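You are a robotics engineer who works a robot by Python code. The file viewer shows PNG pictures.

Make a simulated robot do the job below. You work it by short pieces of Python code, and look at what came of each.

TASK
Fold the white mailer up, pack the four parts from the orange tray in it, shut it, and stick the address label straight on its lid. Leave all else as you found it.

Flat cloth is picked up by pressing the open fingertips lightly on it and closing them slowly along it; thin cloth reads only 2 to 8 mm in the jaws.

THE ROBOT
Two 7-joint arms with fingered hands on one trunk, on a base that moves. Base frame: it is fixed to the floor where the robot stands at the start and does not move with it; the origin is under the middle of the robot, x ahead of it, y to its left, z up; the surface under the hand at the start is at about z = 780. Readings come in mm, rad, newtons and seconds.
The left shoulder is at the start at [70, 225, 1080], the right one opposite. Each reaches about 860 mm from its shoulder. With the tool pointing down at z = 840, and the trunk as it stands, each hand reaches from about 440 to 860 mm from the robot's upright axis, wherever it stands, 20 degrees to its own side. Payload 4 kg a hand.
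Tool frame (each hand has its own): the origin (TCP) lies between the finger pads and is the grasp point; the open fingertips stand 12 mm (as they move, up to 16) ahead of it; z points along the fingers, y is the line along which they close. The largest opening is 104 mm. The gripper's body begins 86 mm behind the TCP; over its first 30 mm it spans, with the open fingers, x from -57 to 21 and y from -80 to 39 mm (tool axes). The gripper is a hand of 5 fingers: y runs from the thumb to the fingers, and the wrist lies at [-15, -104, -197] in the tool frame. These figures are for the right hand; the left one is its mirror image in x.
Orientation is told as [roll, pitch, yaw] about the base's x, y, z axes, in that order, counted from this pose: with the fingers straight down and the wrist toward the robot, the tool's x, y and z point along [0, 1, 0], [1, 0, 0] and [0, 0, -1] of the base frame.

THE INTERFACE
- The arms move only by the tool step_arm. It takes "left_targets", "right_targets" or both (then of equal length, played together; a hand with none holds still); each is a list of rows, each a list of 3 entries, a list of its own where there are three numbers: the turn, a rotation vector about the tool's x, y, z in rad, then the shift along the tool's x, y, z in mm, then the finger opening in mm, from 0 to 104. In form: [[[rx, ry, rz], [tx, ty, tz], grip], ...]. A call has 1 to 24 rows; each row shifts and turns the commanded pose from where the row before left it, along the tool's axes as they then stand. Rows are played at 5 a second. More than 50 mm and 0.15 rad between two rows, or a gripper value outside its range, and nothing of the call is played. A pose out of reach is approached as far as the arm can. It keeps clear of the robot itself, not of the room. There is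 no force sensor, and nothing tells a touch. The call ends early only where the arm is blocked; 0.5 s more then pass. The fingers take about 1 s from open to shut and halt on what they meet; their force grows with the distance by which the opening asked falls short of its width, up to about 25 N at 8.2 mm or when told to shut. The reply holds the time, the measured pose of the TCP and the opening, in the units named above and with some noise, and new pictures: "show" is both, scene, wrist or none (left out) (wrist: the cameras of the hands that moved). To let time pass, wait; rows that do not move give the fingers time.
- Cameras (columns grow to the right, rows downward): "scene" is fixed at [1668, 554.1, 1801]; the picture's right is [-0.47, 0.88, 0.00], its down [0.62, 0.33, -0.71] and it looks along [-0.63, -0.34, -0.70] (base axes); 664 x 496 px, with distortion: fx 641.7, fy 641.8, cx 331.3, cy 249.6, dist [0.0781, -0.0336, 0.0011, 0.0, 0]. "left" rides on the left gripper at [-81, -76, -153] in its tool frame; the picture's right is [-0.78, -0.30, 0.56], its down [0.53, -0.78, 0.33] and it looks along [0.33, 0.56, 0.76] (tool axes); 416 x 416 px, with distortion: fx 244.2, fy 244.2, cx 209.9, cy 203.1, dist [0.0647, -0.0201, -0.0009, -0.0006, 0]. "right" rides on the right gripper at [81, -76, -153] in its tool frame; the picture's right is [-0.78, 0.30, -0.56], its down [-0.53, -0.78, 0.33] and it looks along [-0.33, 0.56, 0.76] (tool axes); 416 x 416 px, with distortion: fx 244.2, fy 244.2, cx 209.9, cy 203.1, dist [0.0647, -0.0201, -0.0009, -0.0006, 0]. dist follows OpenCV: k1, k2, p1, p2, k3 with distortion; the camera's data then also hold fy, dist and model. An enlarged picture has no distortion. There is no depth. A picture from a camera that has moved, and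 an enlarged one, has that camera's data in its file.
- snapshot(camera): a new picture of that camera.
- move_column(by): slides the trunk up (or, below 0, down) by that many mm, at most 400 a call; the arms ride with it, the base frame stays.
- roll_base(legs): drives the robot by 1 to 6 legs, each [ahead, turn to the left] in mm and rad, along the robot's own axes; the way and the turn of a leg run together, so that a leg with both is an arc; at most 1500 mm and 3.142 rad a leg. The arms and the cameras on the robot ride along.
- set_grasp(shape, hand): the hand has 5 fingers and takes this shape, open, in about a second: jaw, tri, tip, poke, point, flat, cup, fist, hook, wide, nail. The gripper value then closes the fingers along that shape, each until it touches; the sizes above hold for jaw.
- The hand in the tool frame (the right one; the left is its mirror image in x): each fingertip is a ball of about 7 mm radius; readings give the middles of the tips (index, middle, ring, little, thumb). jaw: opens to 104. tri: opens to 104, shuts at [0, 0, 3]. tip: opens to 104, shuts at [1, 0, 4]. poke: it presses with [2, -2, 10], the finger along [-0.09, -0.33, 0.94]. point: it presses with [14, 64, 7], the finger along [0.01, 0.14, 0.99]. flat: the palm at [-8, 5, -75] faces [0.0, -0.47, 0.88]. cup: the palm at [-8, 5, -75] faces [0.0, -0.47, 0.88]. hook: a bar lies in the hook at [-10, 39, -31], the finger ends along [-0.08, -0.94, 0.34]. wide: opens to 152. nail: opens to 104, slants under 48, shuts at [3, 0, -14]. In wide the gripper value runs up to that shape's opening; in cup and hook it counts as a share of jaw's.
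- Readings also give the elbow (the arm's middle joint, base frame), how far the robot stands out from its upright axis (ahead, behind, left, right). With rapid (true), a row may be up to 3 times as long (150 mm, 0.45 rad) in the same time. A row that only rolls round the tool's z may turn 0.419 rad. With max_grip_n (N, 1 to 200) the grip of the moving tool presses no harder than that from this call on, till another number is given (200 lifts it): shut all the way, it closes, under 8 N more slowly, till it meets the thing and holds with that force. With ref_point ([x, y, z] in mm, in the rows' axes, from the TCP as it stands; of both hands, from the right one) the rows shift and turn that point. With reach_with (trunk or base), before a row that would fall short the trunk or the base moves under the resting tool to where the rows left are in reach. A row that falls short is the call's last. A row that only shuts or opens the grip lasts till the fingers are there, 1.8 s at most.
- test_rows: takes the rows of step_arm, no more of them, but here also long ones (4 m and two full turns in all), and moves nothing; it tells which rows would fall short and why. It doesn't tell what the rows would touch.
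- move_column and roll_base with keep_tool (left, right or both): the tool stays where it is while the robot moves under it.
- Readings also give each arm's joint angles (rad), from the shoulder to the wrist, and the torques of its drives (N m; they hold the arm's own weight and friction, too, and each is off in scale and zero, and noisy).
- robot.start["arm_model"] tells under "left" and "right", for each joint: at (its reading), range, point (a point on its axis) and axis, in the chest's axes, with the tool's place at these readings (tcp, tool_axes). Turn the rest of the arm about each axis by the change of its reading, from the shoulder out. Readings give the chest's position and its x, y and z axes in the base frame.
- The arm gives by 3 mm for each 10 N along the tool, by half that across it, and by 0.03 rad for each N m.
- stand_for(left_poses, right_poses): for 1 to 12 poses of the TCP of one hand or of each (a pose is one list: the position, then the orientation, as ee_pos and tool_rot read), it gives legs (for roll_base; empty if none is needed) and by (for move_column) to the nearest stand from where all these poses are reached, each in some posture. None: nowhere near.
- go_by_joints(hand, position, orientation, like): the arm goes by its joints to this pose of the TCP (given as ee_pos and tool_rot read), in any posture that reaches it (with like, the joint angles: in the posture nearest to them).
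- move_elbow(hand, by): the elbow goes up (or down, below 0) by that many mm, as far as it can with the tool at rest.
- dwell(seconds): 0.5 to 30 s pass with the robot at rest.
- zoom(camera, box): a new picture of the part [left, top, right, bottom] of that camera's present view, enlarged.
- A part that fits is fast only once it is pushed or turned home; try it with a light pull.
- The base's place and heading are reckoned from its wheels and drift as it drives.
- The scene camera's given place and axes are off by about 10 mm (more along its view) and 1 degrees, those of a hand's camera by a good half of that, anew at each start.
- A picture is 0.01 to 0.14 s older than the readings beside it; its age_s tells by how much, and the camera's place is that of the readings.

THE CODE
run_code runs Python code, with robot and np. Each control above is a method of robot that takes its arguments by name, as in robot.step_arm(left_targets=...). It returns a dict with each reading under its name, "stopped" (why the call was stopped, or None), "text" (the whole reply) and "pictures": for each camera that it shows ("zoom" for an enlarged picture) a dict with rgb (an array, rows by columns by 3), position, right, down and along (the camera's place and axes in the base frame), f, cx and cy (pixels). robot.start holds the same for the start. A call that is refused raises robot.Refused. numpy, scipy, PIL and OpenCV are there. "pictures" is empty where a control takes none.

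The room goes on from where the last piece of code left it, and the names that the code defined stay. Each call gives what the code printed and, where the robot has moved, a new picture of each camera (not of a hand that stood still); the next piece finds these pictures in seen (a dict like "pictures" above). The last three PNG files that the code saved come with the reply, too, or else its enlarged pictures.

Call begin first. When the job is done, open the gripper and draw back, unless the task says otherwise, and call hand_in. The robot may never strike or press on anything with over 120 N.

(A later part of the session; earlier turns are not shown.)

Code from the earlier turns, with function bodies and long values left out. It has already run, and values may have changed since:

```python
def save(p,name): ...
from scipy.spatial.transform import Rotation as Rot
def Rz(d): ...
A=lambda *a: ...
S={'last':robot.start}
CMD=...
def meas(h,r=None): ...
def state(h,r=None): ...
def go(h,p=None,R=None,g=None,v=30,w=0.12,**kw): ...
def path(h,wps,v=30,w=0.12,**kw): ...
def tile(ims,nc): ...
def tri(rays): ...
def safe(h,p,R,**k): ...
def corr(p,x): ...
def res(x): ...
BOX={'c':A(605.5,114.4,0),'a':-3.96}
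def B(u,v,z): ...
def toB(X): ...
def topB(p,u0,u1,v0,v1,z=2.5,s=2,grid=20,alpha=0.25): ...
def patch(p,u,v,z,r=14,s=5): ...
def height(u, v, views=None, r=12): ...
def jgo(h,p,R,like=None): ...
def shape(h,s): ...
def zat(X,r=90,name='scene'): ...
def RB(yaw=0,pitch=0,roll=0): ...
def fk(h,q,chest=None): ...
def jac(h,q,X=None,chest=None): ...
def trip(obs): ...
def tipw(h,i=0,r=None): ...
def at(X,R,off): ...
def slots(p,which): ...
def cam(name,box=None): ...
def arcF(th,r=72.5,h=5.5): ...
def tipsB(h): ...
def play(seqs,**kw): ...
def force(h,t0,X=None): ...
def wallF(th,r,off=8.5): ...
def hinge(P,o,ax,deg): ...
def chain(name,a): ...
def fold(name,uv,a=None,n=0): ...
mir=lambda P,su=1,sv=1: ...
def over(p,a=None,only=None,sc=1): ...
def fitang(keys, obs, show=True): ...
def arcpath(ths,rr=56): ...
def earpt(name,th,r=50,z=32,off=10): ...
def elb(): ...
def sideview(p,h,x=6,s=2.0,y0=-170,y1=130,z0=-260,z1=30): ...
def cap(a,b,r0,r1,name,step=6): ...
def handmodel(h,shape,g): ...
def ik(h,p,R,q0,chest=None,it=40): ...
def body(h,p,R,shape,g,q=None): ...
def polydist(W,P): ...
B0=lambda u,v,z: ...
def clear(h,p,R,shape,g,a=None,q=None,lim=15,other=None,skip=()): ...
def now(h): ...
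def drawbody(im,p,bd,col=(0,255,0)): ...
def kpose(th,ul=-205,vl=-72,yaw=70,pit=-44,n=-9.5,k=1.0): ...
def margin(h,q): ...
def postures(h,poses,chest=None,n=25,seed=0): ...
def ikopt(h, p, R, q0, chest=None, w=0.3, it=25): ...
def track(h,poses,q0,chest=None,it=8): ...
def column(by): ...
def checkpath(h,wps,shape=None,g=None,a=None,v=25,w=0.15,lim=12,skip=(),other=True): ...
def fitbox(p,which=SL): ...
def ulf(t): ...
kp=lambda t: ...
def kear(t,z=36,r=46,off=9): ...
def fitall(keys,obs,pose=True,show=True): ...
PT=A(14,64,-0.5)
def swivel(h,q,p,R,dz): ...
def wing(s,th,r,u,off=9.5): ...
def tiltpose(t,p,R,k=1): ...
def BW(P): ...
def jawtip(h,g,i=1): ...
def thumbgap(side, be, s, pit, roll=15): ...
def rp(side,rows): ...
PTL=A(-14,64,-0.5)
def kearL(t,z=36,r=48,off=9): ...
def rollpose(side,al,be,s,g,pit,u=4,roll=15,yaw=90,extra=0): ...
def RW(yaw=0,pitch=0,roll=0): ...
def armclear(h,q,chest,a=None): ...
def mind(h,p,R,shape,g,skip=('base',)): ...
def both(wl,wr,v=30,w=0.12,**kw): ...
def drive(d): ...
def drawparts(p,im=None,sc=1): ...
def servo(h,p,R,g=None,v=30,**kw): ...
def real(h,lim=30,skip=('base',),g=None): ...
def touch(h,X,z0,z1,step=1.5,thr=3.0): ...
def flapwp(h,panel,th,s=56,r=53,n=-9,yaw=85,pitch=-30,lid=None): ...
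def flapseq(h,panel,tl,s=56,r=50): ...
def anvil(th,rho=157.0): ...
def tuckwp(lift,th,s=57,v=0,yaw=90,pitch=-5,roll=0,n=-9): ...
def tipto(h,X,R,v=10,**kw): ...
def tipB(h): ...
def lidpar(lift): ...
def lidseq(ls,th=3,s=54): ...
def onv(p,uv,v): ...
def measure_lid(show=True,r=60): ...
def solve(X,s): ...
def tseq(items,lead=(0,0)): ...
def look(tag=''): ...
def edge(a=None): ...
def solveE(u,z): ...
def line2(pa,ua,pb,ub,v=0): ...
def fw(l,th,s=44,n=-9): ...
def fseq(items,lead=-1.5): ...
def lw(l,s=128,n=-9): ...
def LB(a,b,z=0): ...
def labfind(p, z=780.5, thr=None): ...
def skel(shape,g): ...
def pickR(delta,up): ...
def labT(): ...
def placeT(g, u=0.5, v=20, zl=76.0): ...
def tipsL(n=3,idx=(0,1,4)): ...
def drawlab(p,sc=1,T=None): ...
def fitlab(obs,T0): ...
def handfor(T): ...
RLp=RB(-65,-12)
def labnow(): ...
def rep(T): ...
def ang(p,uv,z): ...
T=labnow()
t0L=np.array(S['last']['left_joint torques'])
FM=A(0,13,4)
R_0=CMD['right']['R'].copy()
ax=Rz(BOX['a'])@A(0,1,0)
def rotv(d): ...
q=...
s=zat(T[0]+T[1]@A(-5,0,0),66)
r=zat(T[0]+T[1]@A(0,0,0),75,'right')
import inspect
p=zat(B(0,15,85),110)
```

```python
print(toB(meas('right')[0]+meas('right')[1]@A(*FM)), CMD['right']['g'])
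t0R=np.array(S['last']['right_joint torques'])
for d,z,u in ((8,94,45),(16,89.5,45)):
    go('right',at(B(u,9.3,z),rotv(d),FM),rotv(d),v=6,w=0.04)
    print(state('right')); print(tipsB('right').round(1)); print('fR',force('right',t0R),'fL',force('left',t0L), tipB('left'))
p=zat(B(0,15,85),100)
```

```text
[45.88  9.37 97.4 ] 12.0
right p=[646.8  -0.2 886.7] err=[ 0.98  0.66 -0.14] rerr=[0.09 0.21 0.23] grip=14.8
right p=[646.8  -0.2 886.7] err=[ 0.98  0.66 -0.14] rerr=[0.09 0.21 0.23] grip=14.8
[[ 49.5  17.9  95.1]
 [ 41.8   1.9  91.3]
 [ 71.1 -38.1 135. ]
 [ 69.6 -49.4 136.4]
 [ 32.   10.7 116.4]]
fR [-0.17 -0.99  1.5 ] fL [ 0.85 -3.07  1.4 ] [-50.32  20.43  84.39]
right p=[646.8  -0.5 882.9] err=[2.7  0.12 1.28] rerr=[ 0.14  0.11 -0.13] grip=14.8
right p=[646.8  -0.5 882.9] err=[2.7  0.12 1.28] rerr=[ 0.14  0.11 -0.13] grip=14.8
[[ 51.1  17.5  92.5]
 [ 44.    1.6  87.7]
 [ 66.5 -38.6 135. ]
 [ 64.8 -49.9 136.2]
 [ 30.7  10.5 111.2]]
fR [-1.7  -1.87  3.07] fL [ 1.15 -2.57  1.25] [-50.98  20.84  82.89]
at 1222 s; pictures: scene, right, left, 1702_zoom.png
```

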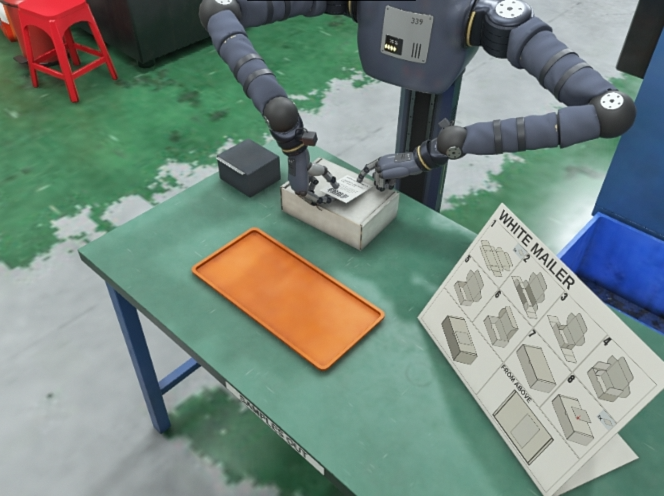

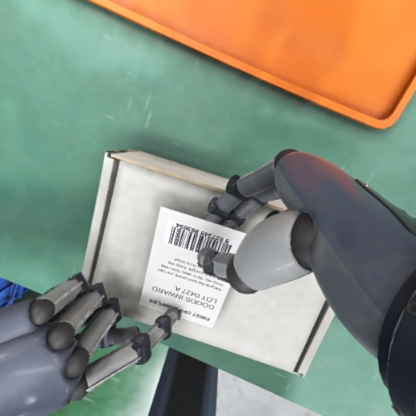

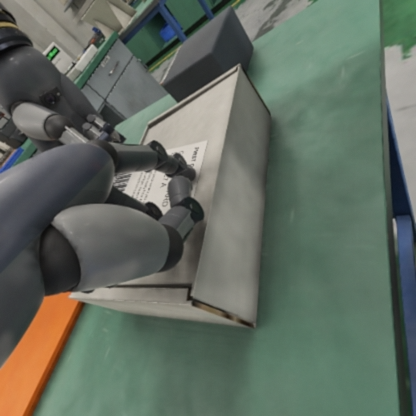

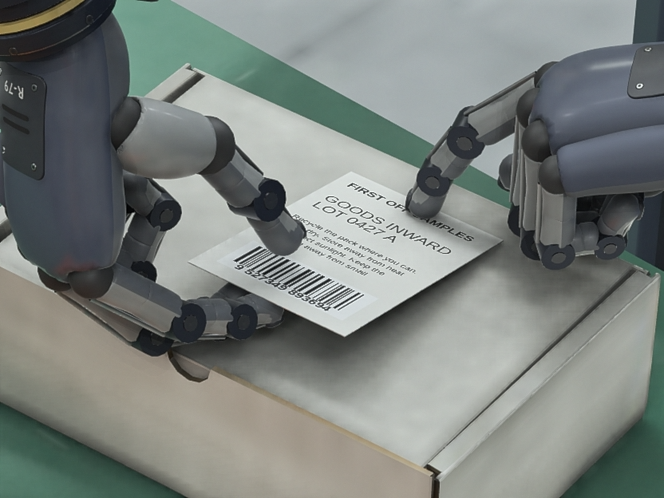

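```python
tipto('left',B(-51,21,80.8),RLp,v=4)
print('fL',force('left',t0L), tipB('left'))
for d,z,u in ((20,89.5,50),(22,89,56)):
    go('right',at(B(u,9.3,z),rotv(d),FM),rotv(d),v=5,w=0.04)
    print(tipsB('right').round(1)); print('fR',force('right',t0R),'fL',force('left',t0L), tipB('left'))
p=zat(B(0,15,85),100)
```

```text
left p=[552.1  88.4 848.5] err=[ 0.34 -0.13  1.5 ] rerr=[-0.61 -0.48 -0.16] grip=0.3
fL [-0.09 -0.56  6.25] [-50.96  21.01  83.01]
right p=[649.1  -1.5 881.1] err=[ 0.87 -0.3  -0.07] rerr=[ 0.11  0.1  -0.13] grip=13.6
[[ 54.6  16.6  91.5]
 [ 47.4   0.9  86.1]
 [ 66.6 -39.2 134.9]
 [ 64.8 -50.5 136. ]
 [ 32.6   9.8 108.6]]
fR [-1.75 -0.63  1.41] fL [ 0.38 -1.13  5.75] [-51.04  20.75  82.99]
right p=[653.7  -2.2 879.9] err=[-0.07 -0.24 -0.52] rerr=[ 0.28  0.01 -0.13] grip=14.8
[[ 60.6  16.6  91.2]
 [ 52.6   0.9  85. ]
 [ 70.  -39.4 134.4]
 [ 68.2 -50.7 135.3]
 [ 37.    9.8 107. ]]
fR [-2.19 -1.61  2.78] fL [ 0.36 -1.    5.61] [-51.08  20.7   82.7 ]
at 1224 s; pictures: scene, right, 1708_zoom.png
```

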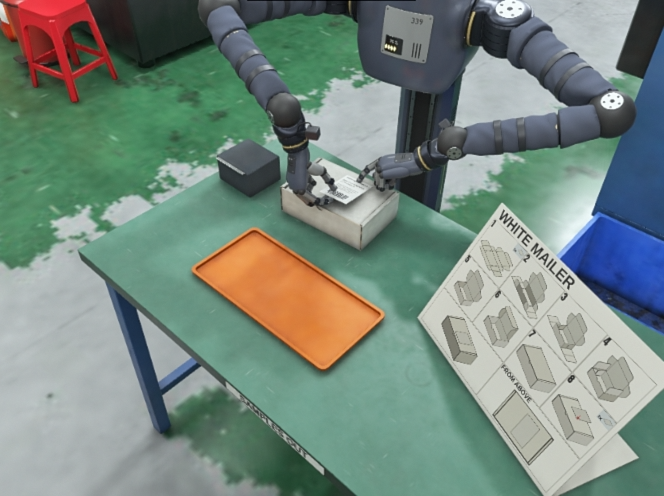

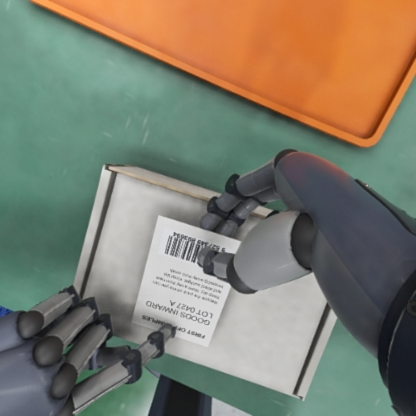

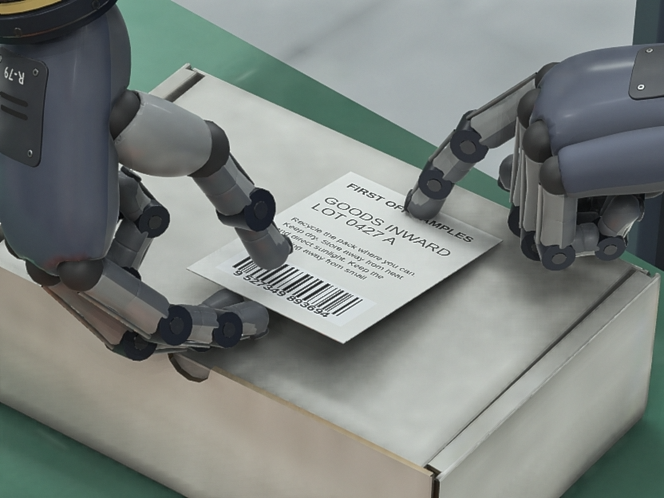

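```python
for d,z,u in ((23,89,62),(24,89,68)):
    go('right',at(B(u,9.3,z),rotv(d),FM),rotv(d),v=4,w=0.04)
    print(tipsB('right').round(1)); print('fR',force('right',t0R),'fL',force('left',t0L), tipB('left'))
    p=zat(B(0,15,85),100)
```

```text
right p=[659.9  -1.9 880.2] err=[ 0.38  0.86 -0.09] rerr=[0.04 0.37 0.16] grip=14.7
[[ 65.5  17.3  91.7]
 [ 60.7   1.8  85.5]
 [ 76.  -38.  135.1]
 [ 74.2 -49.3 136.1]
 [ 43.   10.9 107.2]]
fR [-2.16 -2.22  3.31] fL [ 0.21 -0.82  5.35] [-49.76  19.94  83.48]
right p=[667.3  -4.2 879.4] err=[ 2.03 -0.64 -0.76] rerr=[-0.15  0.25 -0.02] grip=14.2
[[ 73.3  15.9  91.1]
 [ 66.9   0.7  85.4]
 [ 82.8 -39.2 134.9]
 [ 80.9 -50.5 135.9]
 [ 50.5   9.7 106.1]]
fR [-2.64 -2.15  3.91] fL [ 0.52 -1.38  4.19] [-49.51  19.86  82.94]
at 1226 s; pictures: scene, right, left, 1712_zoom.png, 1715_zoom.png
```

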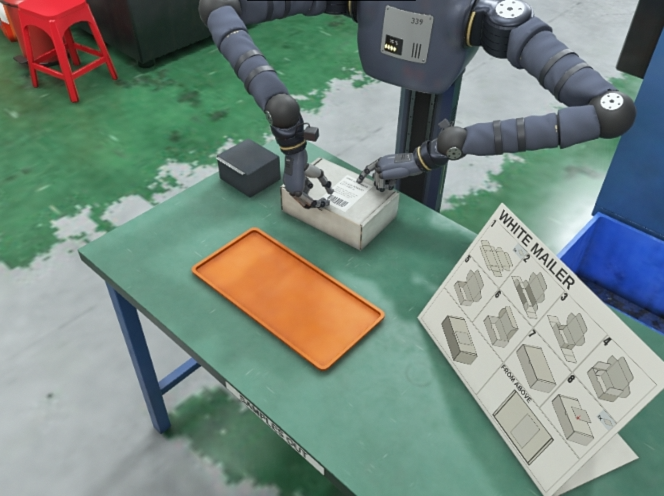

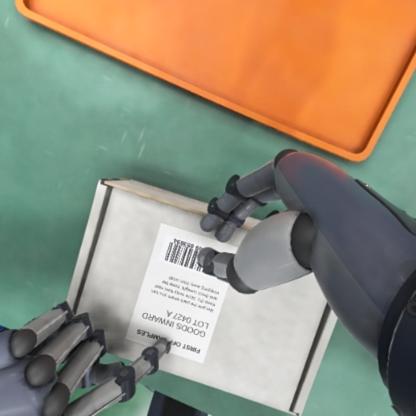

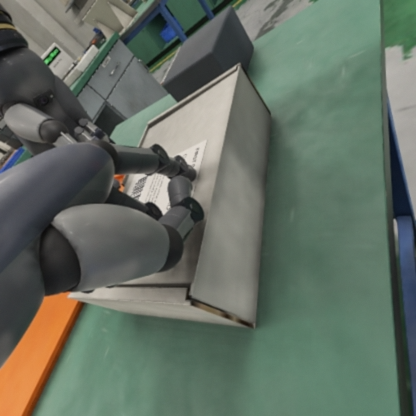

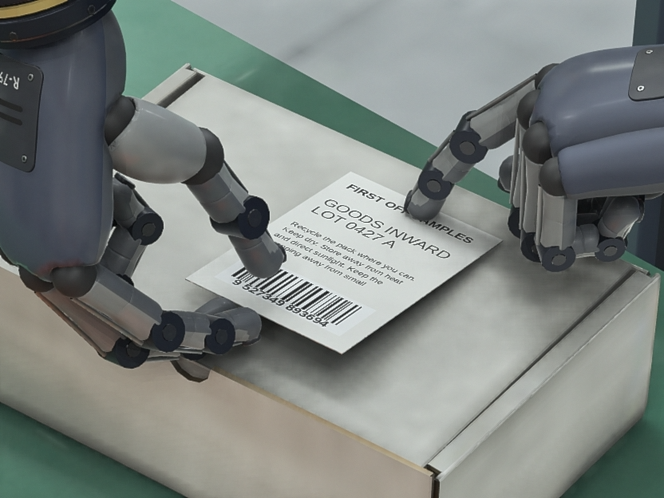

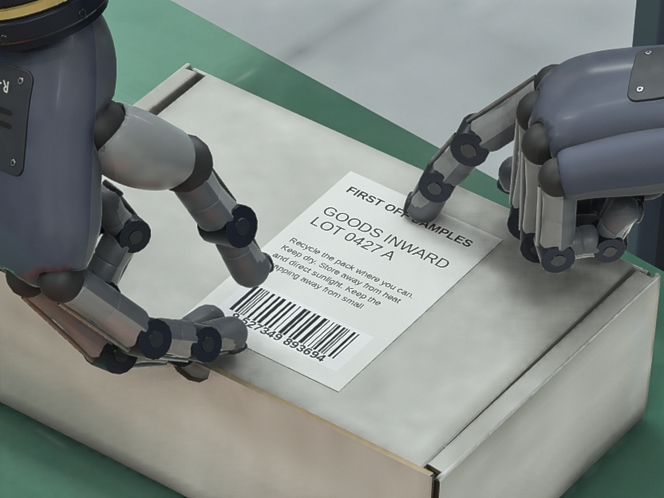

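```python
path('right',[(at(B(74,9.3,96),rotv(24),FM),rotv(24),None),(at(B(80,0,150),rotv(24),FM),rotv(24),None)],v=15,w=0.06)
ps=zat(B(0,10,75),125); pr=cam('right')
a=topB(ps,-100,100,-140,140,z=74.5,s=3,grid=20,alpha=0.15); b=topB(pr,-100,100,-140,140,z=74.5,s=3,grid=20,alpha=0.15)
save(a,'a.png'); save(b,'b.png')
```

```text
right p=[675.7 -16.1 941.8] err=[-0.18 -1.68  0.64] rerr=[-0.15  0.25 -0.02] grip=14.1
at 1227 s; pictures: scene, right, left, a.png, b.png
```

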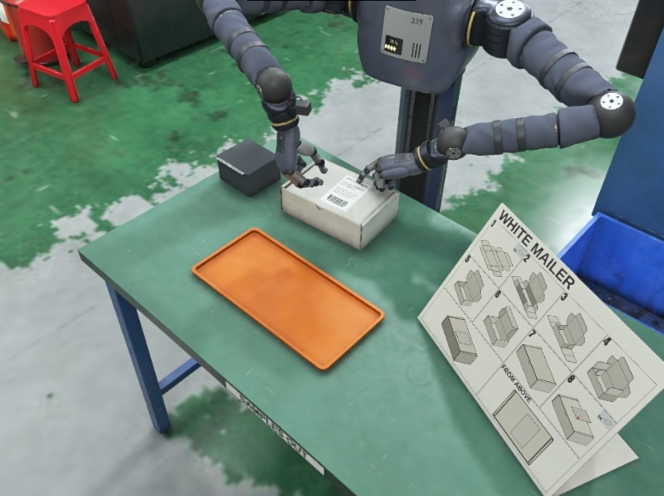

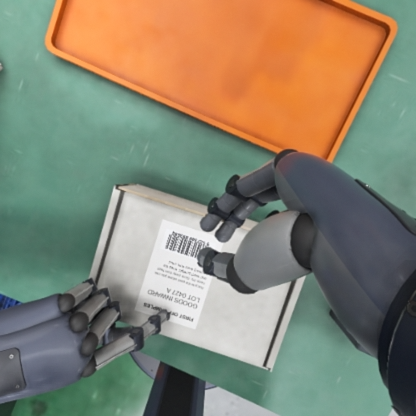

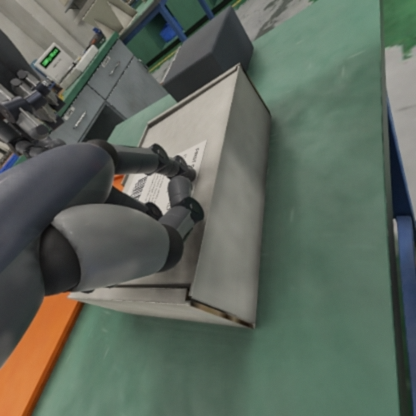

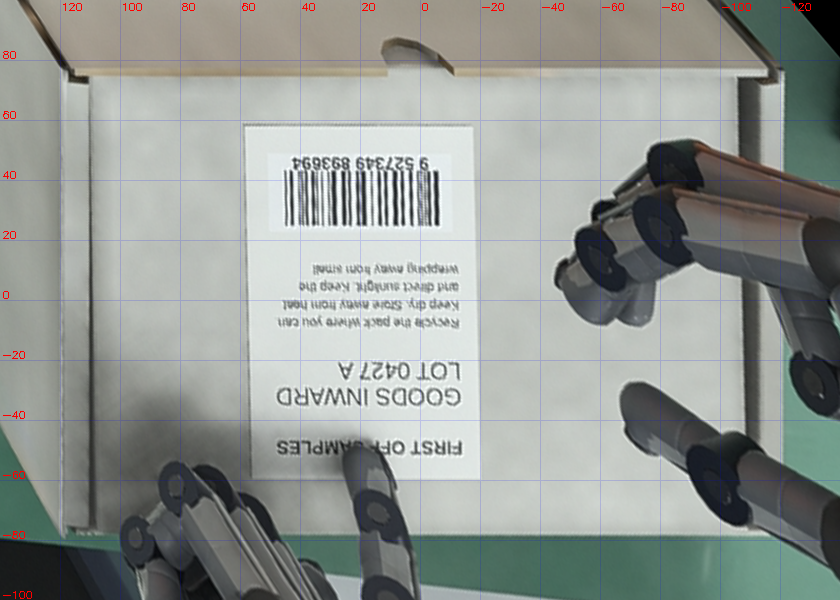

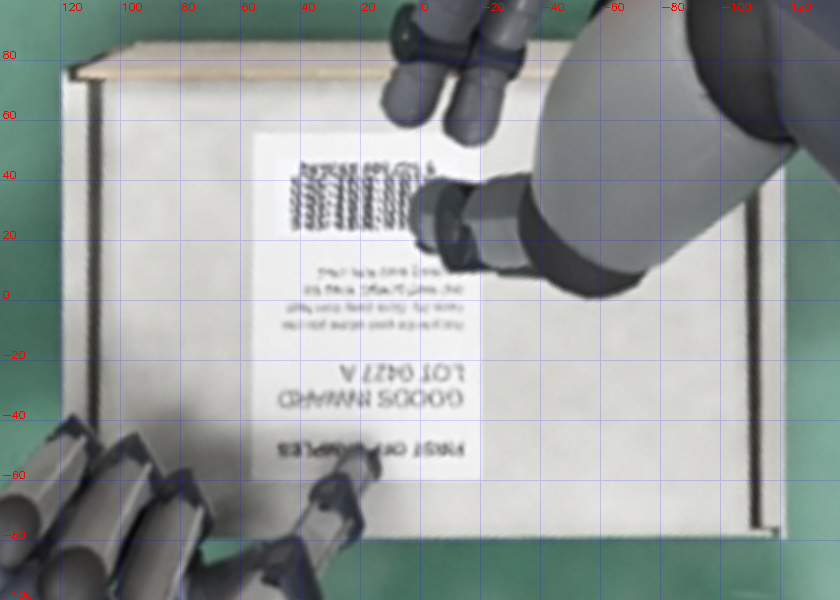

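```python
p1=cam('scene',[470,350,630,470]); save(p1,'a.png')
p2=cam('scene',[480,375,580,450]); save(p2,'b.png')
p3=cam('scene',[540,380,630,448]); save(p3,'c.png')
```

```text
at 1227 s; pictures: a.png, b.png, c.png
```

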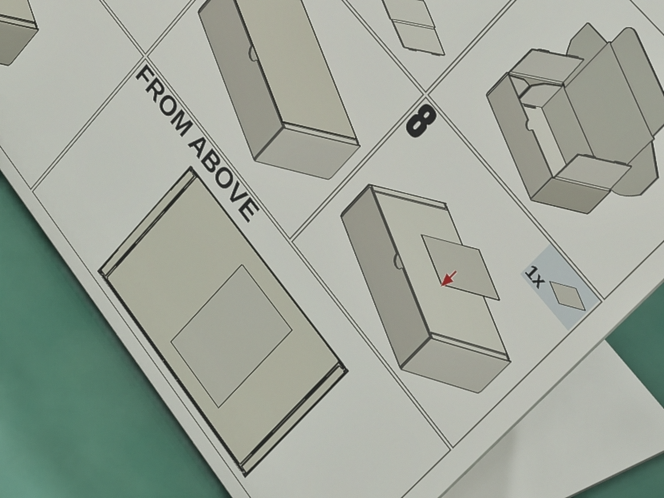

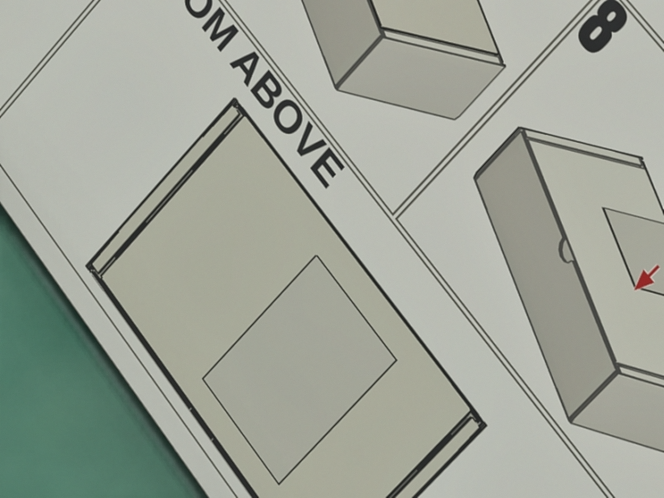

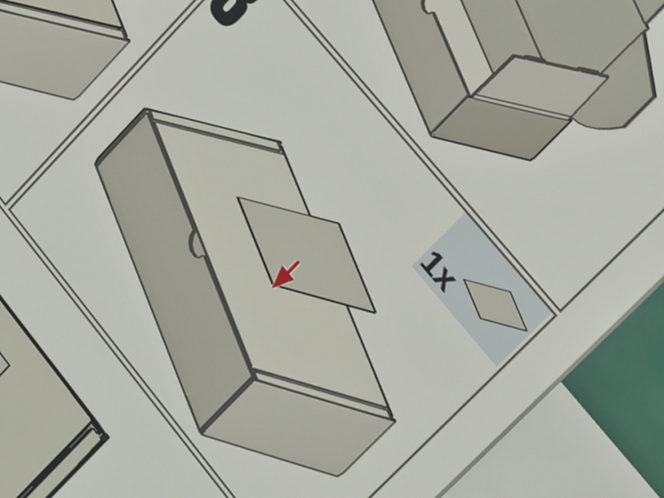

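```python
Rp=RB(95,-5,0); Rn=CMD['right']['R']
print(np.degrees(np.linalg.norm(Rot.from_matrix(Rp@Rn.T).as_rotvec())), Rot.from_matrix(Rp@Rn.T).as_rotvec())
print(S['last']['right_joint angles'], PT, PTL)
wps=[(B(70,-90,220),Rn,None),(at(B(30,-40,190),Rp,PT),Rp,None),(at(B(30,19,110),Rp,PT),Rp,None)]
checkpath('right',wps)
```

```text
113.31722609899415 [ 0.18 -0.99  1.7 ]
[1.785, 0.506, -1.913, 1.616, -1.248, 1.021, -1.695] [14.  64.  -0.5] [-14.   64.   -0.5]
  15/23 [ 55. -99. 194.]  IK0.122
  16/23 [  54. -100.  192.]  IK0.233
  17/23 [  52. -101.  189.]  IK0.250
  18/23 [  51. -101.  187.]  IK0.329
  19/23 [  49. -102.  184.]  IK0.407
  20/23 [ 49. -88. 164.]  IK0.402
  21/23 [ 49. -73. 144.]  IK0.409
  22/23 [ 49. -58. 124.]  IK0.428
  23/23 [ 49. -43. 104.]  IK0.457
  end q [ 1.48  0.68 -1.41  2.1  -1.76  1.09 -2.98] elbow [ 501.87 -415.96 1133.84]
   right hand would fall short: row 15, 16, 17, 18, 19 (row 15: joint 7 at its end (1 is at the shoulder); short by 3.0 mm and 0.122 rad; another posture of the arm reaches the last pose; with reach_with
at 1227 s; pictures: scene
```

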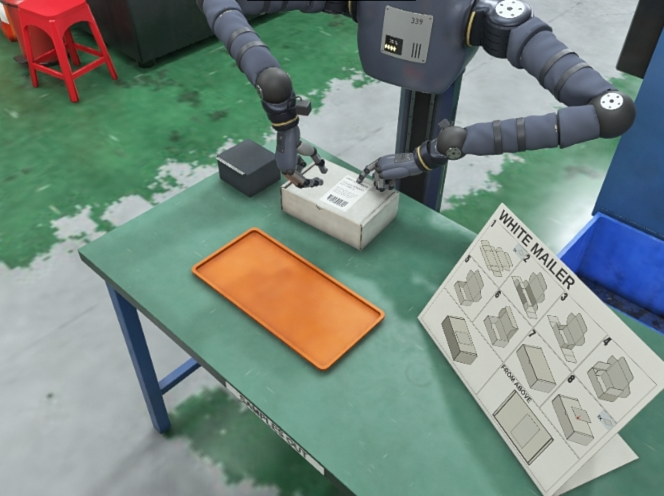

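```python
wps=[(B(70,-110,230),Rn,None)]
checkpath('right',wps)
print(tipsB('left').round(1)); real('left',lim=15,skip=())
for X in ((0,19),(45,45),(45,-6),(-45,-6),(-45,45)):
    checkpath('left',[(at(B(X[0],X[1],100),RLp,PTL),RLp,None),(at(B(X[0],X[1],80),RLp,PTL),RLp,None)],lim=8,other=False)
```

```text
end q [ 1.84  0.82 -1.77  1.74 -1.21  1.25 -1.83] elbow [ 465.51 -451.86 1215.4 ]
   every row is in reach
[[-49.6  21.7  82. ]
 [-62.5 104.  123.7]
 [-50.8 113.6 128.9]
 [-40.7 119.4 132.1]
 [-69.9  53.  101.6]]
  clear: K:th2=14 lid:idx3=-0 elbow [403.9, 503.3, 1107.4]
  1/4 [-48.  83.  73.] lid:idx3=4
  4/4 [-14.  82.  66.] lid:idx3=-2
  end q [ 1.29  0.96 -1.7   2.05  1.49 -0.49 -0.29] elbow [ 429.23  484.12 1096.08]
   every row is in reach
  1/6 [-46.  88.  71.] lid:idx3=2
  2/6 [-26.  93.  75.] lid:idx3=6
  6/6 [ 31. 108.  66.] lid:idx3=-0
  end q [ 1.27  0.93 -1.62  1.87  1.75 -0.56 -0.58] elbow [ 435.58  477.77 1090.25]
   every row is in reach
  1/6 [-46.  78.  71.] lid:idx3=2
  2/6 [-26.  73.  75.] lid:idx3=6
  6/6 [31. 57. 66.] lid:idx3=-0
  end q [ 1.28  0.82 -1.64  1.89  1.54 -0.53 -0.32] elbow [ 462.61  451.89 1084.9 ]
   every row is in reach
  1/3 [-62.  70.  77.] lid:idx3=7
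  3/3 [-59.  57.  66.] lid:idx3=-3
  end q [ 1.25  0.97 -1.7   2.21  1.16 -0.51  0.02] elbow [ 423.15  486.71 1088.04]
   every row is in reach
  1/3 [-62.  96.  77.] lid:idx3=7
  3/3 [-59. 108.  66.] lid:idx3=-3
  end q [ 1.29  1.12 -1.74  2.18  1.47 -0.46 -0.32] elbow [ 388.07  512.64 1106.46]
   every row is in reach
at 1227 s; pictures: scene
```

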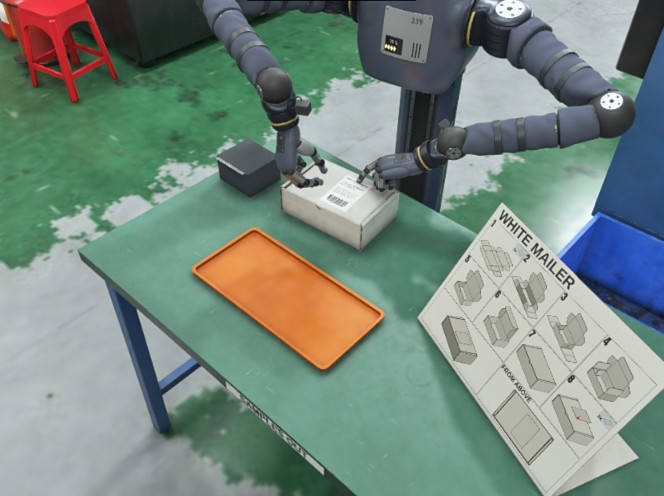

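```python
path('right',[(B(70,-110,230),Rn,None)],v=30)
def zl(u): return 76.5-(u+78)/156*4.5
def press(u,v,F=14,hold=1.5,maxd=14):
    z0=zl(u)+7.5
    tipto('left',B(u,v,z0+12),RLp,v=20)
    tipto('left',B(u,v,z0+4),RLp,v=4)
    t0=np.array(S['last']['left_joint torques']); z=z0+4
    while z>z0-maxd:
        z-=2; tipto('left',B(u,v,z),RLp,v=4); f=force('left',t0); tb=tipB('left')
        print('   cmd',round(z,1),'tip',tb.round(1),'f',f.round(1))
        if f[2]>F: break
    S['last']=robot.dwell(seconds=hold)
    tipto('left',B(u,v,z0+12),RLp,v=6)
tipto('left',B(-51,21,96),RLp,v=5)
press(0,19)
ps=zat(B(0,10,75),125); save(topB(ps,-100,100,-140,140,z=74.5,s=3,grid=20,alpha=0.15),'a.png')
```

```text
right p=[ 660.2 -122.4 1009.6] err=[ 1.56 -0.71 -0.4 ] rerr=[-0.08  0.12 -0.09] grip=14.1
left p=[553.4  88.5 861.4] err=[ 1.64 -0.03 -0.8 ] rerr=[ 0.14 -0.19 -0.  ] grip=95.8
left p=[603.   78.4 859.4] err=[ 1.   -1.15 -0.55] rerr=[ 0.13 -0.14 -0.13] grip=0.1
left p=[602.9  77.6 850.3] err=[ 0.9  -1.95 -1.65] rerr=[ 0.13 -0.14 -0.01] grip=0.1
left p=[603.7  79.2 849.3] err=[ 1.7  -0.35 -0.65] rerr=[ 0.14 -0.19 -0.12] grip=0.1
   cmd 83.8 tip [ 1.6 18.8 83. ] f [ 0.5  0.4 -0. ]
left p=[603.   80.  846.2] err=[ 1.    0.45 -1.75] rerr=[ 0.03 -0.22 -0.11] grip=0.1
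   cmd 81.8 tip [ 0.7 19.5 80. ] f [ 1.1 -0.7 -0.4]
left p=[603.   80.1 845.3] err=[ 1.    0.55 -0.65] rerr=[-0.2  -0.24 -0.01] grip=0.1
   cmd 79.8 tip [ 0.8 19.7 79.3] f [ 1.  -0.6  1.2]
left p=[603.9  77.6 845. ] err=[ 1.9  -1.95  1.05] rerr=[-0.42 -0.31  0.1 ] grip=95.9
   cmd 77.8 tip [ 2.2 17.4 79.3] f [ 1.  -0.4  4. ]
left p=[604.   77.4 844.8] err=[ 2.   -2.15  2.85] rerr=[-0.93 -0.4   0.09] grip=0.0
   cmd 75.8 tip [ 2.2 17.4 79.7] f [0.7 0.6 7.3]
left p=[602.7  78.9 842.9] err=[ 0.7  -0.65  2.95] rerr=[-1.13 -0.52  0.1 ] grip=0.0
   cmd 73.8 tip [ 0.7 18.7 78. ] f [1.1 0.4 9.1]
left p=[602.8  77.7 842.7] err=[ 0.8  -1.85  4.75] rerr=[-1.39 -0.66  0.06] grip=96.4
   cmd 71.8 tip [ 0.9 17.6 78.1] f [ 1.1  0.1 10.4]
left p=[602.8  77.2 842.6] err=[ 0.8  -2.35  6.65] rerr=[-1.73 -0.71  0.1 ] grip=0.1
   cmd 69.8 tip [ 1.  17.2 78.4] f [ 0.9  0.8 15. ]
left p=[601.7  78.5 859.8] err=[-0.3  -1.05 -0.15] rerr=[ 0.07 -0.15 -0.07] grip=0.1
at 1239 s; pictures: scene, right, left, a.png
```

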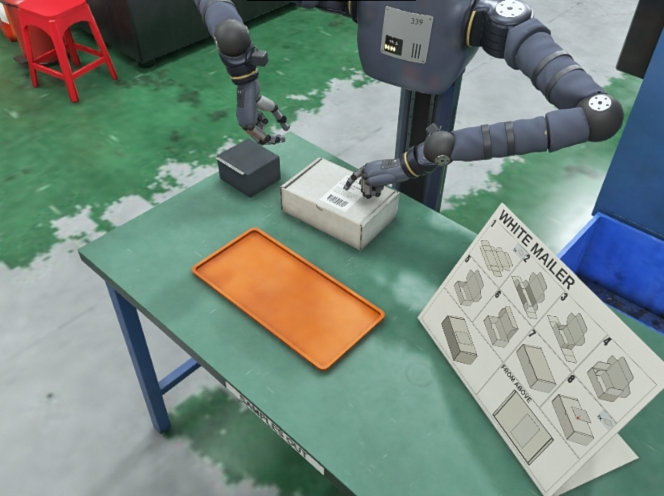

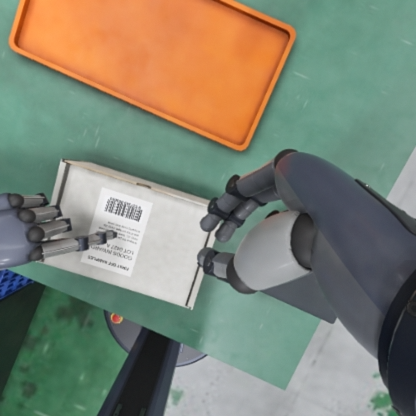

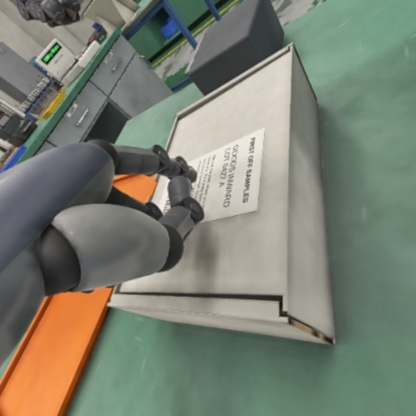

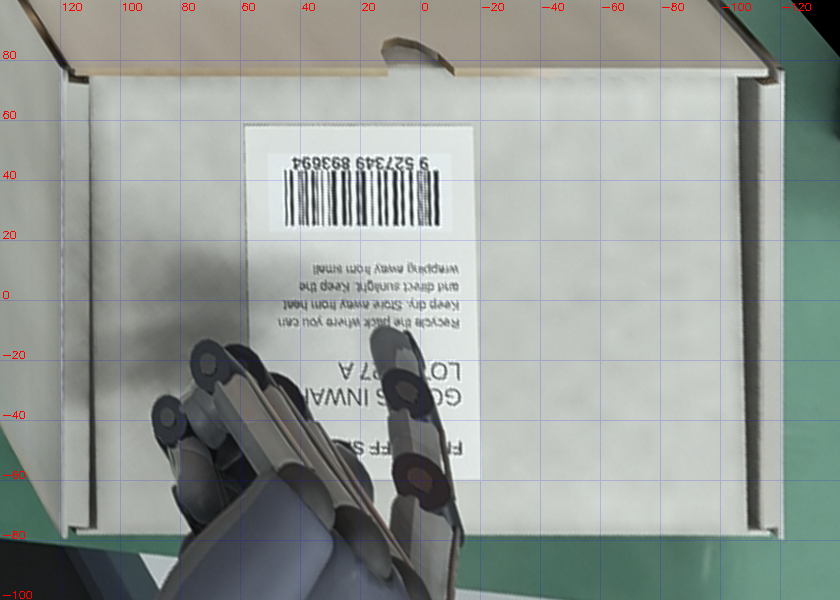

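```python
import io,contextlib
def press(u,v,F=11,hold=1.0,maxd=13):
    z0=zl(u)+6.0
    with contextlib.redirect_stdout(io.StringIO()) as o:
        tipto('left',B(u,v,z0+14),RLp,v=20)
        tipto('left',B(u,v,z0+4),RLp,v=5)
        t0=np.array(S['last']['left_joint torques']); z=z0+4; L=[]
        while z>z0-maxd:
            z-=2.5; tipto('left',B(u,v,z),RLp,v=4); f=force('left',t0); tb=tipB('left')
            L.append((round(z,1),round(tb[2],1),round(f[2],1)))
            if f[2]>F: break
        S['last']=robot.dwell(seconds=hold)
        tipto('left',B(u,v,z0+14),RLp,v=6)
    print((u,v),tb.round(1),[tuple(map(float,l)) for l in L], 'STOPPED' in o.getvalue())
for u,v in ((-44,46),(-44,-6),(44,-6),(44,46),(28,19),(-28,19)):
    press(u,v)
tipto('left',B(-30,60,130),RLp,v=20)
ps=zat(B(0,10,75),125); save(topB(ps,-100,100,-140,140,z=74.5,s=3,grid=20,alpha=0.15),'a.png'); save(ps,'b.png')
```

```text
(-44, 46) [-44.6  44.1  78.5] [(83.0, 81.4, 0.8), (80.5, 79.6, 1.8), (78.0, 81.9, 7.1), (75.5, 79.7, 8.8), (73.0, 78.5, 11.8)] False
(-44, -6) [-41.5  -8.8  78.4] [(83.0, 81.8, 0.8), (80.5, 80.9, 2.6), (78.0, 80.7, 3.1), (75.5, 78.9, 9.0), (73.0, 79.3, 9.8), (70.5, 78.4, 12.2)] False
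(44, -6) [45.2 -6.6 76.6] [(80.5, 80.4, -0.1), (78.0, 79.2, 1.9), (75.5, 76.8, 2.8), (73.0, 76.2, 6.4), (70.5, 76.3, 9.7), (68.0, 76.6, 12.1)] False
(44, 46) [44.9 44.7 76.4] [(80.5, 80.9, -0.4), (78.0, 78.3, -0.8), (75.5, 78.1, 1.7), (73.0, 76.6, 4.2), (70.5, 77.0, 7.9), (68.0, 76.8, 11.0), (65.5, 76.4, 13.0)] False
(28, 19) [30.6 19.2 76.4] [(80.9, 81.6, -0.8), (78.4, 78.8, -0.3), (75.9, 78.6, 3.3), (73.4, 77.3, 5.6), (70.9, 77.6, 9.2), (68.4, 76.6, 10.7), (65.9, 76.4, 11.7)] False
(-28, 19) [-26.7  17.8  77.9] [(82.6, 83.2, 0.3), (80.1, 81.9, 1.1), (77.6, 79.0, 3.3), (75.1, 80.4, 5.2), (72.6, 80.3, 9.3), (70.1, 78.5, 10.5), (67.6, 77.9, 12.6)] False
left p=[579.  124.2 898.9] err=[ 1.09 -0.08  2.7 ] rerr=[-0.04 -0.19 -0.13] grip=0.1
at 1287 s; pictures: scene, left, a.png, b.png
```

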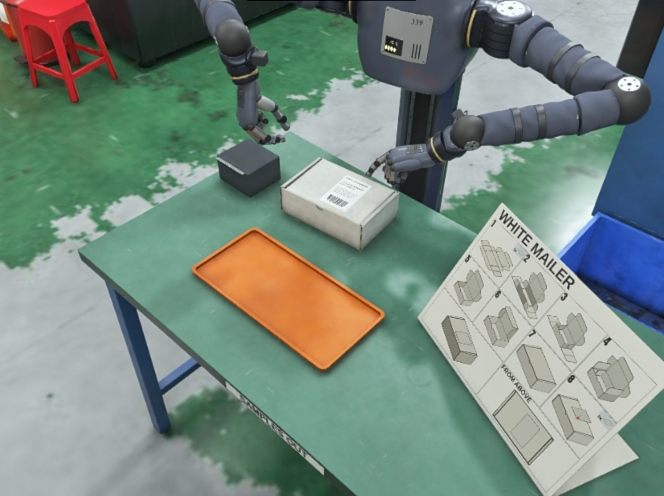

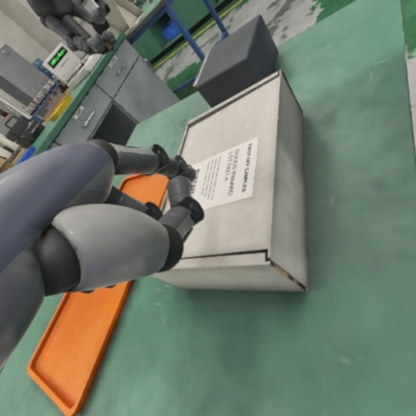

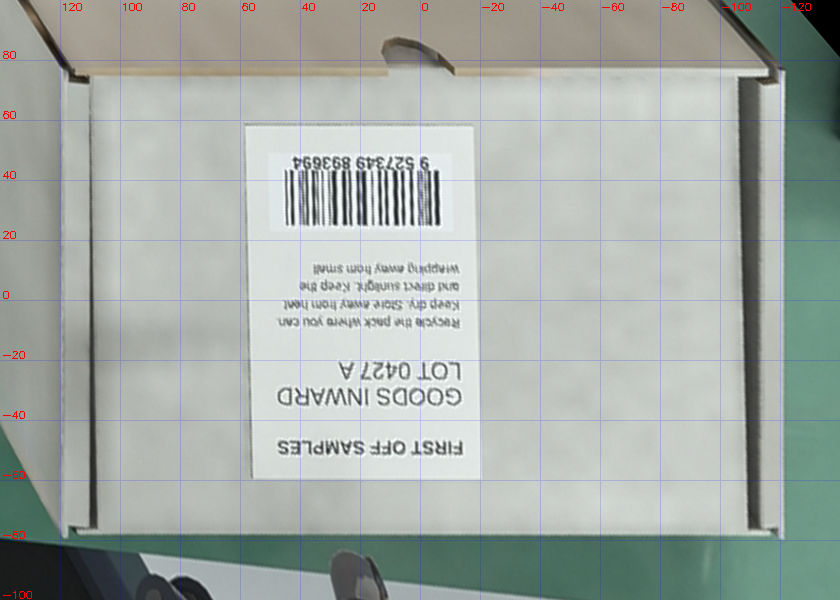

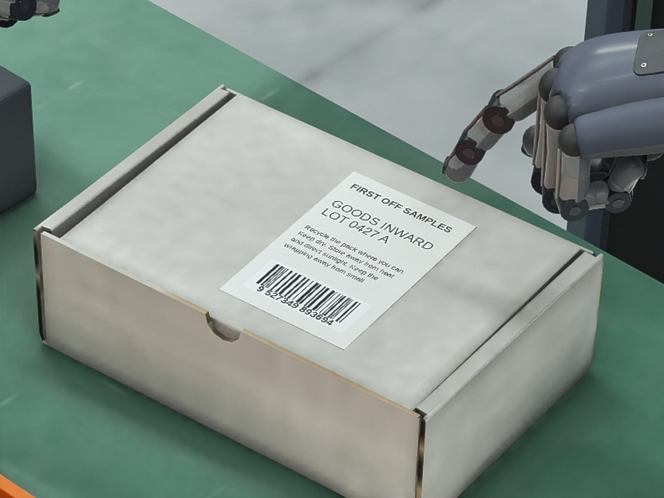

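```python
BOXZ=[262,148,412,258]
p0=cam('scene',BOXZ)
u,v=0,15
tipto('left',B(u,v,95),RLp,v=20); tipto('left',B(u,v,84),RLp,v=5)
t0=np.array(S['last']['left_joint torques']); z=84
while z>74:
    z-=1.5; tipto('left',B(u,v,z),RLp,v=4); f=force('left',t0); print(z,tipB('left').round(1),f.round(1))
    if f[2]>2.5: break
tipto('left',B(u,v+9,z),RLp,v=4); print(tipB('left').round(1),force('left',t0).round(1))
tipto('left',B(u,v+9,95),RLp,v=6); tipto('left',B(-30,60,130),RLp,v=20)
p1=cam('scene',BOXZ)
a=topB(p0,-100,100,-140,140,z=74.5,s=3,grid=20,alpha=0.15); b=topB(p1,-100,100,-140,140,z=74.5,s=3,grid=20,alpha=0.15)
save(b,'a.png'); save(np.clip(np.abs(a.astype(int)-b)*4,0,255).astype(np.uint8),'b.png')
```

```text
left p=[603.2  73.6 862.5] err=[ 1.75 -1.99  1.3 ] rerr=[-0.01 -0.06 -0.15] grip=0.1
left p=[603.9  75.2 851.4] err=[ 2.45 -0.39  1.2 ] rerr=[-0.01 -0.06 -0.04] grip=0.1
left p=[603.8  74.4 849.3] err=[ 2.35 -1.19  0.6 ] rerr=[ 0.02 -0.17 -0.01] grip=0.1
82.5 [ 2.4 14.1 83.1] [ 0.4 -0.2 -0.1]
left p=[602.4  75.3 847.8] err=[ 0.95 -0.29  0.6 ] rerr=[ 0.02 -0.17 -0.13] grip=0.1
81.0 [ 0.8 14.8 81.6] [ 0.5 -0.   0.3]
left p=[601.8  74.4 847.3] err=[ 0.35 -1.19  1.6 ] rerr=[-0.04 -0.19 -0.01] grip=0.1
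79.5 [ 0.4 13.9 81.2] [ 0.4 -0.4  0.6]
left p=[603.   75.1 846. ] err=[ 1.55 -0.49  1.8 ] rerr=[-0.16 -0.17 -0.02] grip=0.1
78.0 [ 1.5 14.8 80. ] [ 0.5 -0.1  2.9]
left p=[604.3  85.1 846. ] err=[1.61 0.59 1.8 ] rerr=[-0.16 -0.17 -0.14] grip=95.9
[ 1.3 24.8 80. ] [ 1.  -2.3  1.5]
left p=[603.2  83.7 861.8] err=[ 0.51 -0.81  0.6 ] rerr=[ 0.05 -0.28  0.01] grip=0.1
left p=[578.2 123.4 897.1] err=[ 0.29 -0.88  0.9 ] rerr=[ 0.05 -0.28 -0.1 ] grip=0.1
at 1294 s; pictures: scene, a.png, b.png
```

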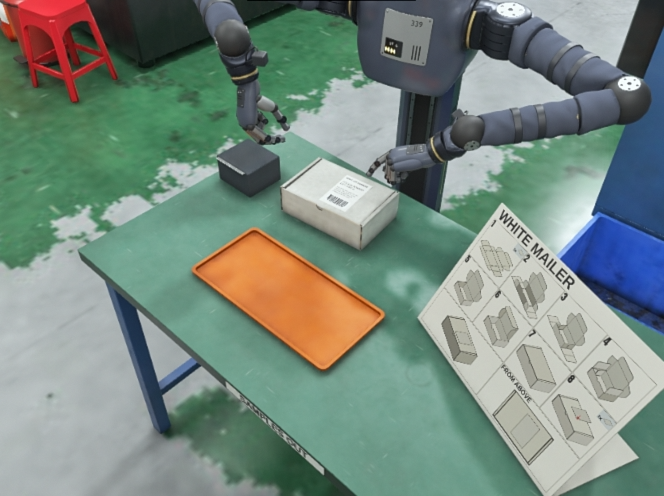

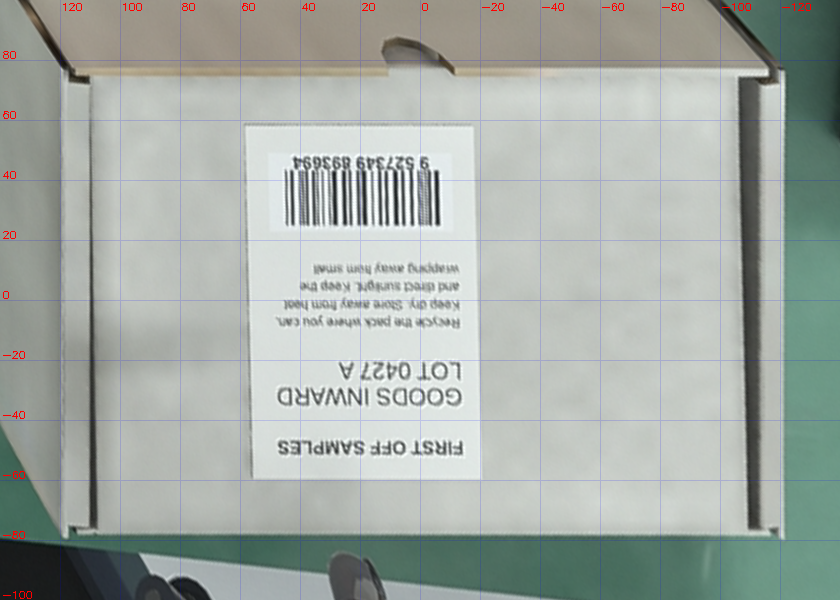

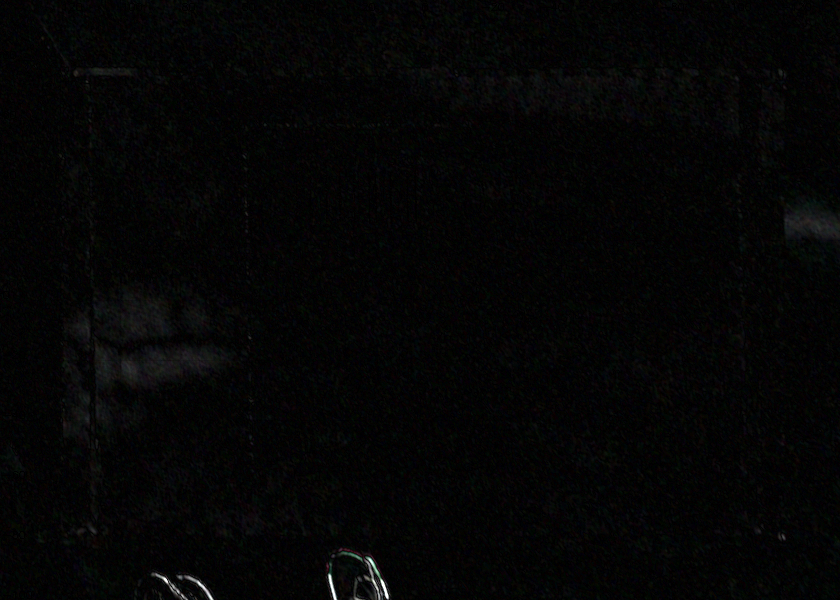

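```python
for u,v in ((0,46),(0,-7),(48,19),(-48,19)):
    press(u,v)
u,v=42,12
tipto('left',B(u,v,95),RLp,v=20); tipto('left',B(u,v,83),RLp,v=5)
t0=np.array(S['last']['left_joint torques']); z=83
while z>70:
    z-=1.5; tipto('left',B(u,v,z),RLp,v=4); f=force('left',t0); print(z,tipB('left').round(1),f.round(1))
    if f[2]>4.5: break
tipto('left',B(u,v+12,z),RLp,v=4); print(tipB('left').round(1),force('left',t0).round(1))
tipto('left',B(u,v+12,95),RLp,v=6); tipto('left',B(-30,60,130),RLp,v=20)
p2=cam('scene',BOXZ)
b=topB(p2,-100,100,-140,140,z=74.5,s=3,grid=20,alpha=0.15)
save(b,'a.png'); save(np.clip(np.abs(a.astype(int)-b)*4,0,255).astype(np.uint8),'b.png')
```

```text
(0, 46) [ 1.7 46.  78.2] [(81.8, 83.3, -0.3), (79.2, 81.5, 0.3), (76.8, 79.4, 2.2), (74.2, 78.5, 3.9), (71.8, 79.0, 7.5), (69.2, 78.6, 10.4), (66.8, 78.2, 13.2)] False
(0, -7) [ 0.8 -7.2 78.1] [(81.8, 82.7, 0.2), (79.2, 81.8, 0.2), (76.8, 80.7, 2.1), (74.2, 79.3, 3.7), (71.8, 78.6, 7.2), (69.2, 78.8, 9.9), (66.8, 78.1, 13.3)] False
(48, 19) [49.9 19.  76.5] [(80.4, 83.4, -0.2), (77.9, 81.1, 0.0), (75.4, 78.2, 0.0), (72.9, 76.5, 3.0), (70.4, 77.6, 5.6), (67.9, 77.1, 7.5), (65.4, 76.5, 10.2)] False
(-48, 19) [-47.8  18.3  79.8] [(83.1, 85.2, -0.4), (80.6, 82.4, 0.0), (78.1, 81.7, -0.1), (75.6, 80.5, 3.3), (73.1, 79.0, 7.7), (70.6, 79.7, 10.6), (68.1, 79.8, 12.6)] False
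left p=[643.6  68.  862.2] err=[0.96 1.15 1.  ] rerr=[-0.09 -0.03 -0.11] grip=96.1
left p=[645.   66.4 851.8] err=[ 2.36 -0.45  2.6 ] rerr=[-0.   -0.29  0.01] grip=96.1
left p=[645.2  67.3 849.9] err=[2.56 0.45 2.2 ] rerr=[-0.   -0.29  0.01] grip=96.1
81.5 [44.4 12.8 83.7] [ 0.4  0.1 -0.4]
left p=[643.   67.2 849.4] err=[0.36 0.35 3.2 ] rerr=[-0.   -0.29  0.01] grip=96.1
80.0 [42.2 12.4 83.2] [ 0.5  0.1 -0.3]
left p=[643.5  66.  847.7] err=[ 0.86 -0.85  3.  ] rerr=[-0.   -0.29  0.01] grip=96.1
78.5 [42.9 11.3 81.5] [-0.2  0.1  0.3]
left p=[643.7  66.  845.8] err=[ 1.06 -0.85  2.6 ] rerr=[-0.   -0.29 -0.1 ] grip=96.1
77.0 [43.  11.3 79.6] [ 1.1 -1.  -1.5]
left p=[643.5  66.5 844.8] err=[ 0.86 -0.35  3.1 ] rerr=[-0.06 -0.31 -0.1 ] grip=96.1
75.5 [42.7 11.7 78.7] [ 0.8 -1.  -0. ]
left p=[643.5  66.5 844.3] err=[ 0.86 -0.35  4.1 ] rerr=[-0.2  -0.24 -0.01] grip=0.1
74.0 [42.8 11.8 78.3] [ 0.5 -0.4  2.6]
left p=[644.3  66.3 843.6] err=[ 1.66 -0.55  4.9 ] rerr=[-0.6  -0.3  -0.02] grip=0.1
72.5 [43.6 11.8 78.1] [ 0.5 -0.3  3.3]
left p=[644.1  66.6 841.7] err=[ 1.46 -0.25  4.5 ] rerr=[-0.75 -0.41  0.1 ] grip=0.1
71.0 [43.5 12.1 76.4] [ 1.4 -1.3  4.3]
left p=[644.4  64.9 840.9] err=[ 1.76 -1.95  5.2 ] rerr=[-0.91 -0.46  0.1 ] grip=0.1
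69.5 [44.  10.5 75.7] [1.3 0.3 6.5]
left p=[646.1  76.8 841.6] err=[ 1.81 -1.94  5.9 ] rerr=[-0.62 -0.25 -0.15] grip=0.1
[43.8 22.4 76.1] [ 1.2 -4.9  3.7]
left p=[645.2  79.2 863.7] err=[0.91 0.46 2.5 ] rerr=[ 0.05 -0.28 -0.05] grip=95.9
left p=[578.5 124.1 899.6] err=[ 0.59 -0.18  3.4 ] rerr=[ 0.05 -0.28 -0.05] grip=0.0
at 1339 s; pictures: scene, a.png, b.png
```

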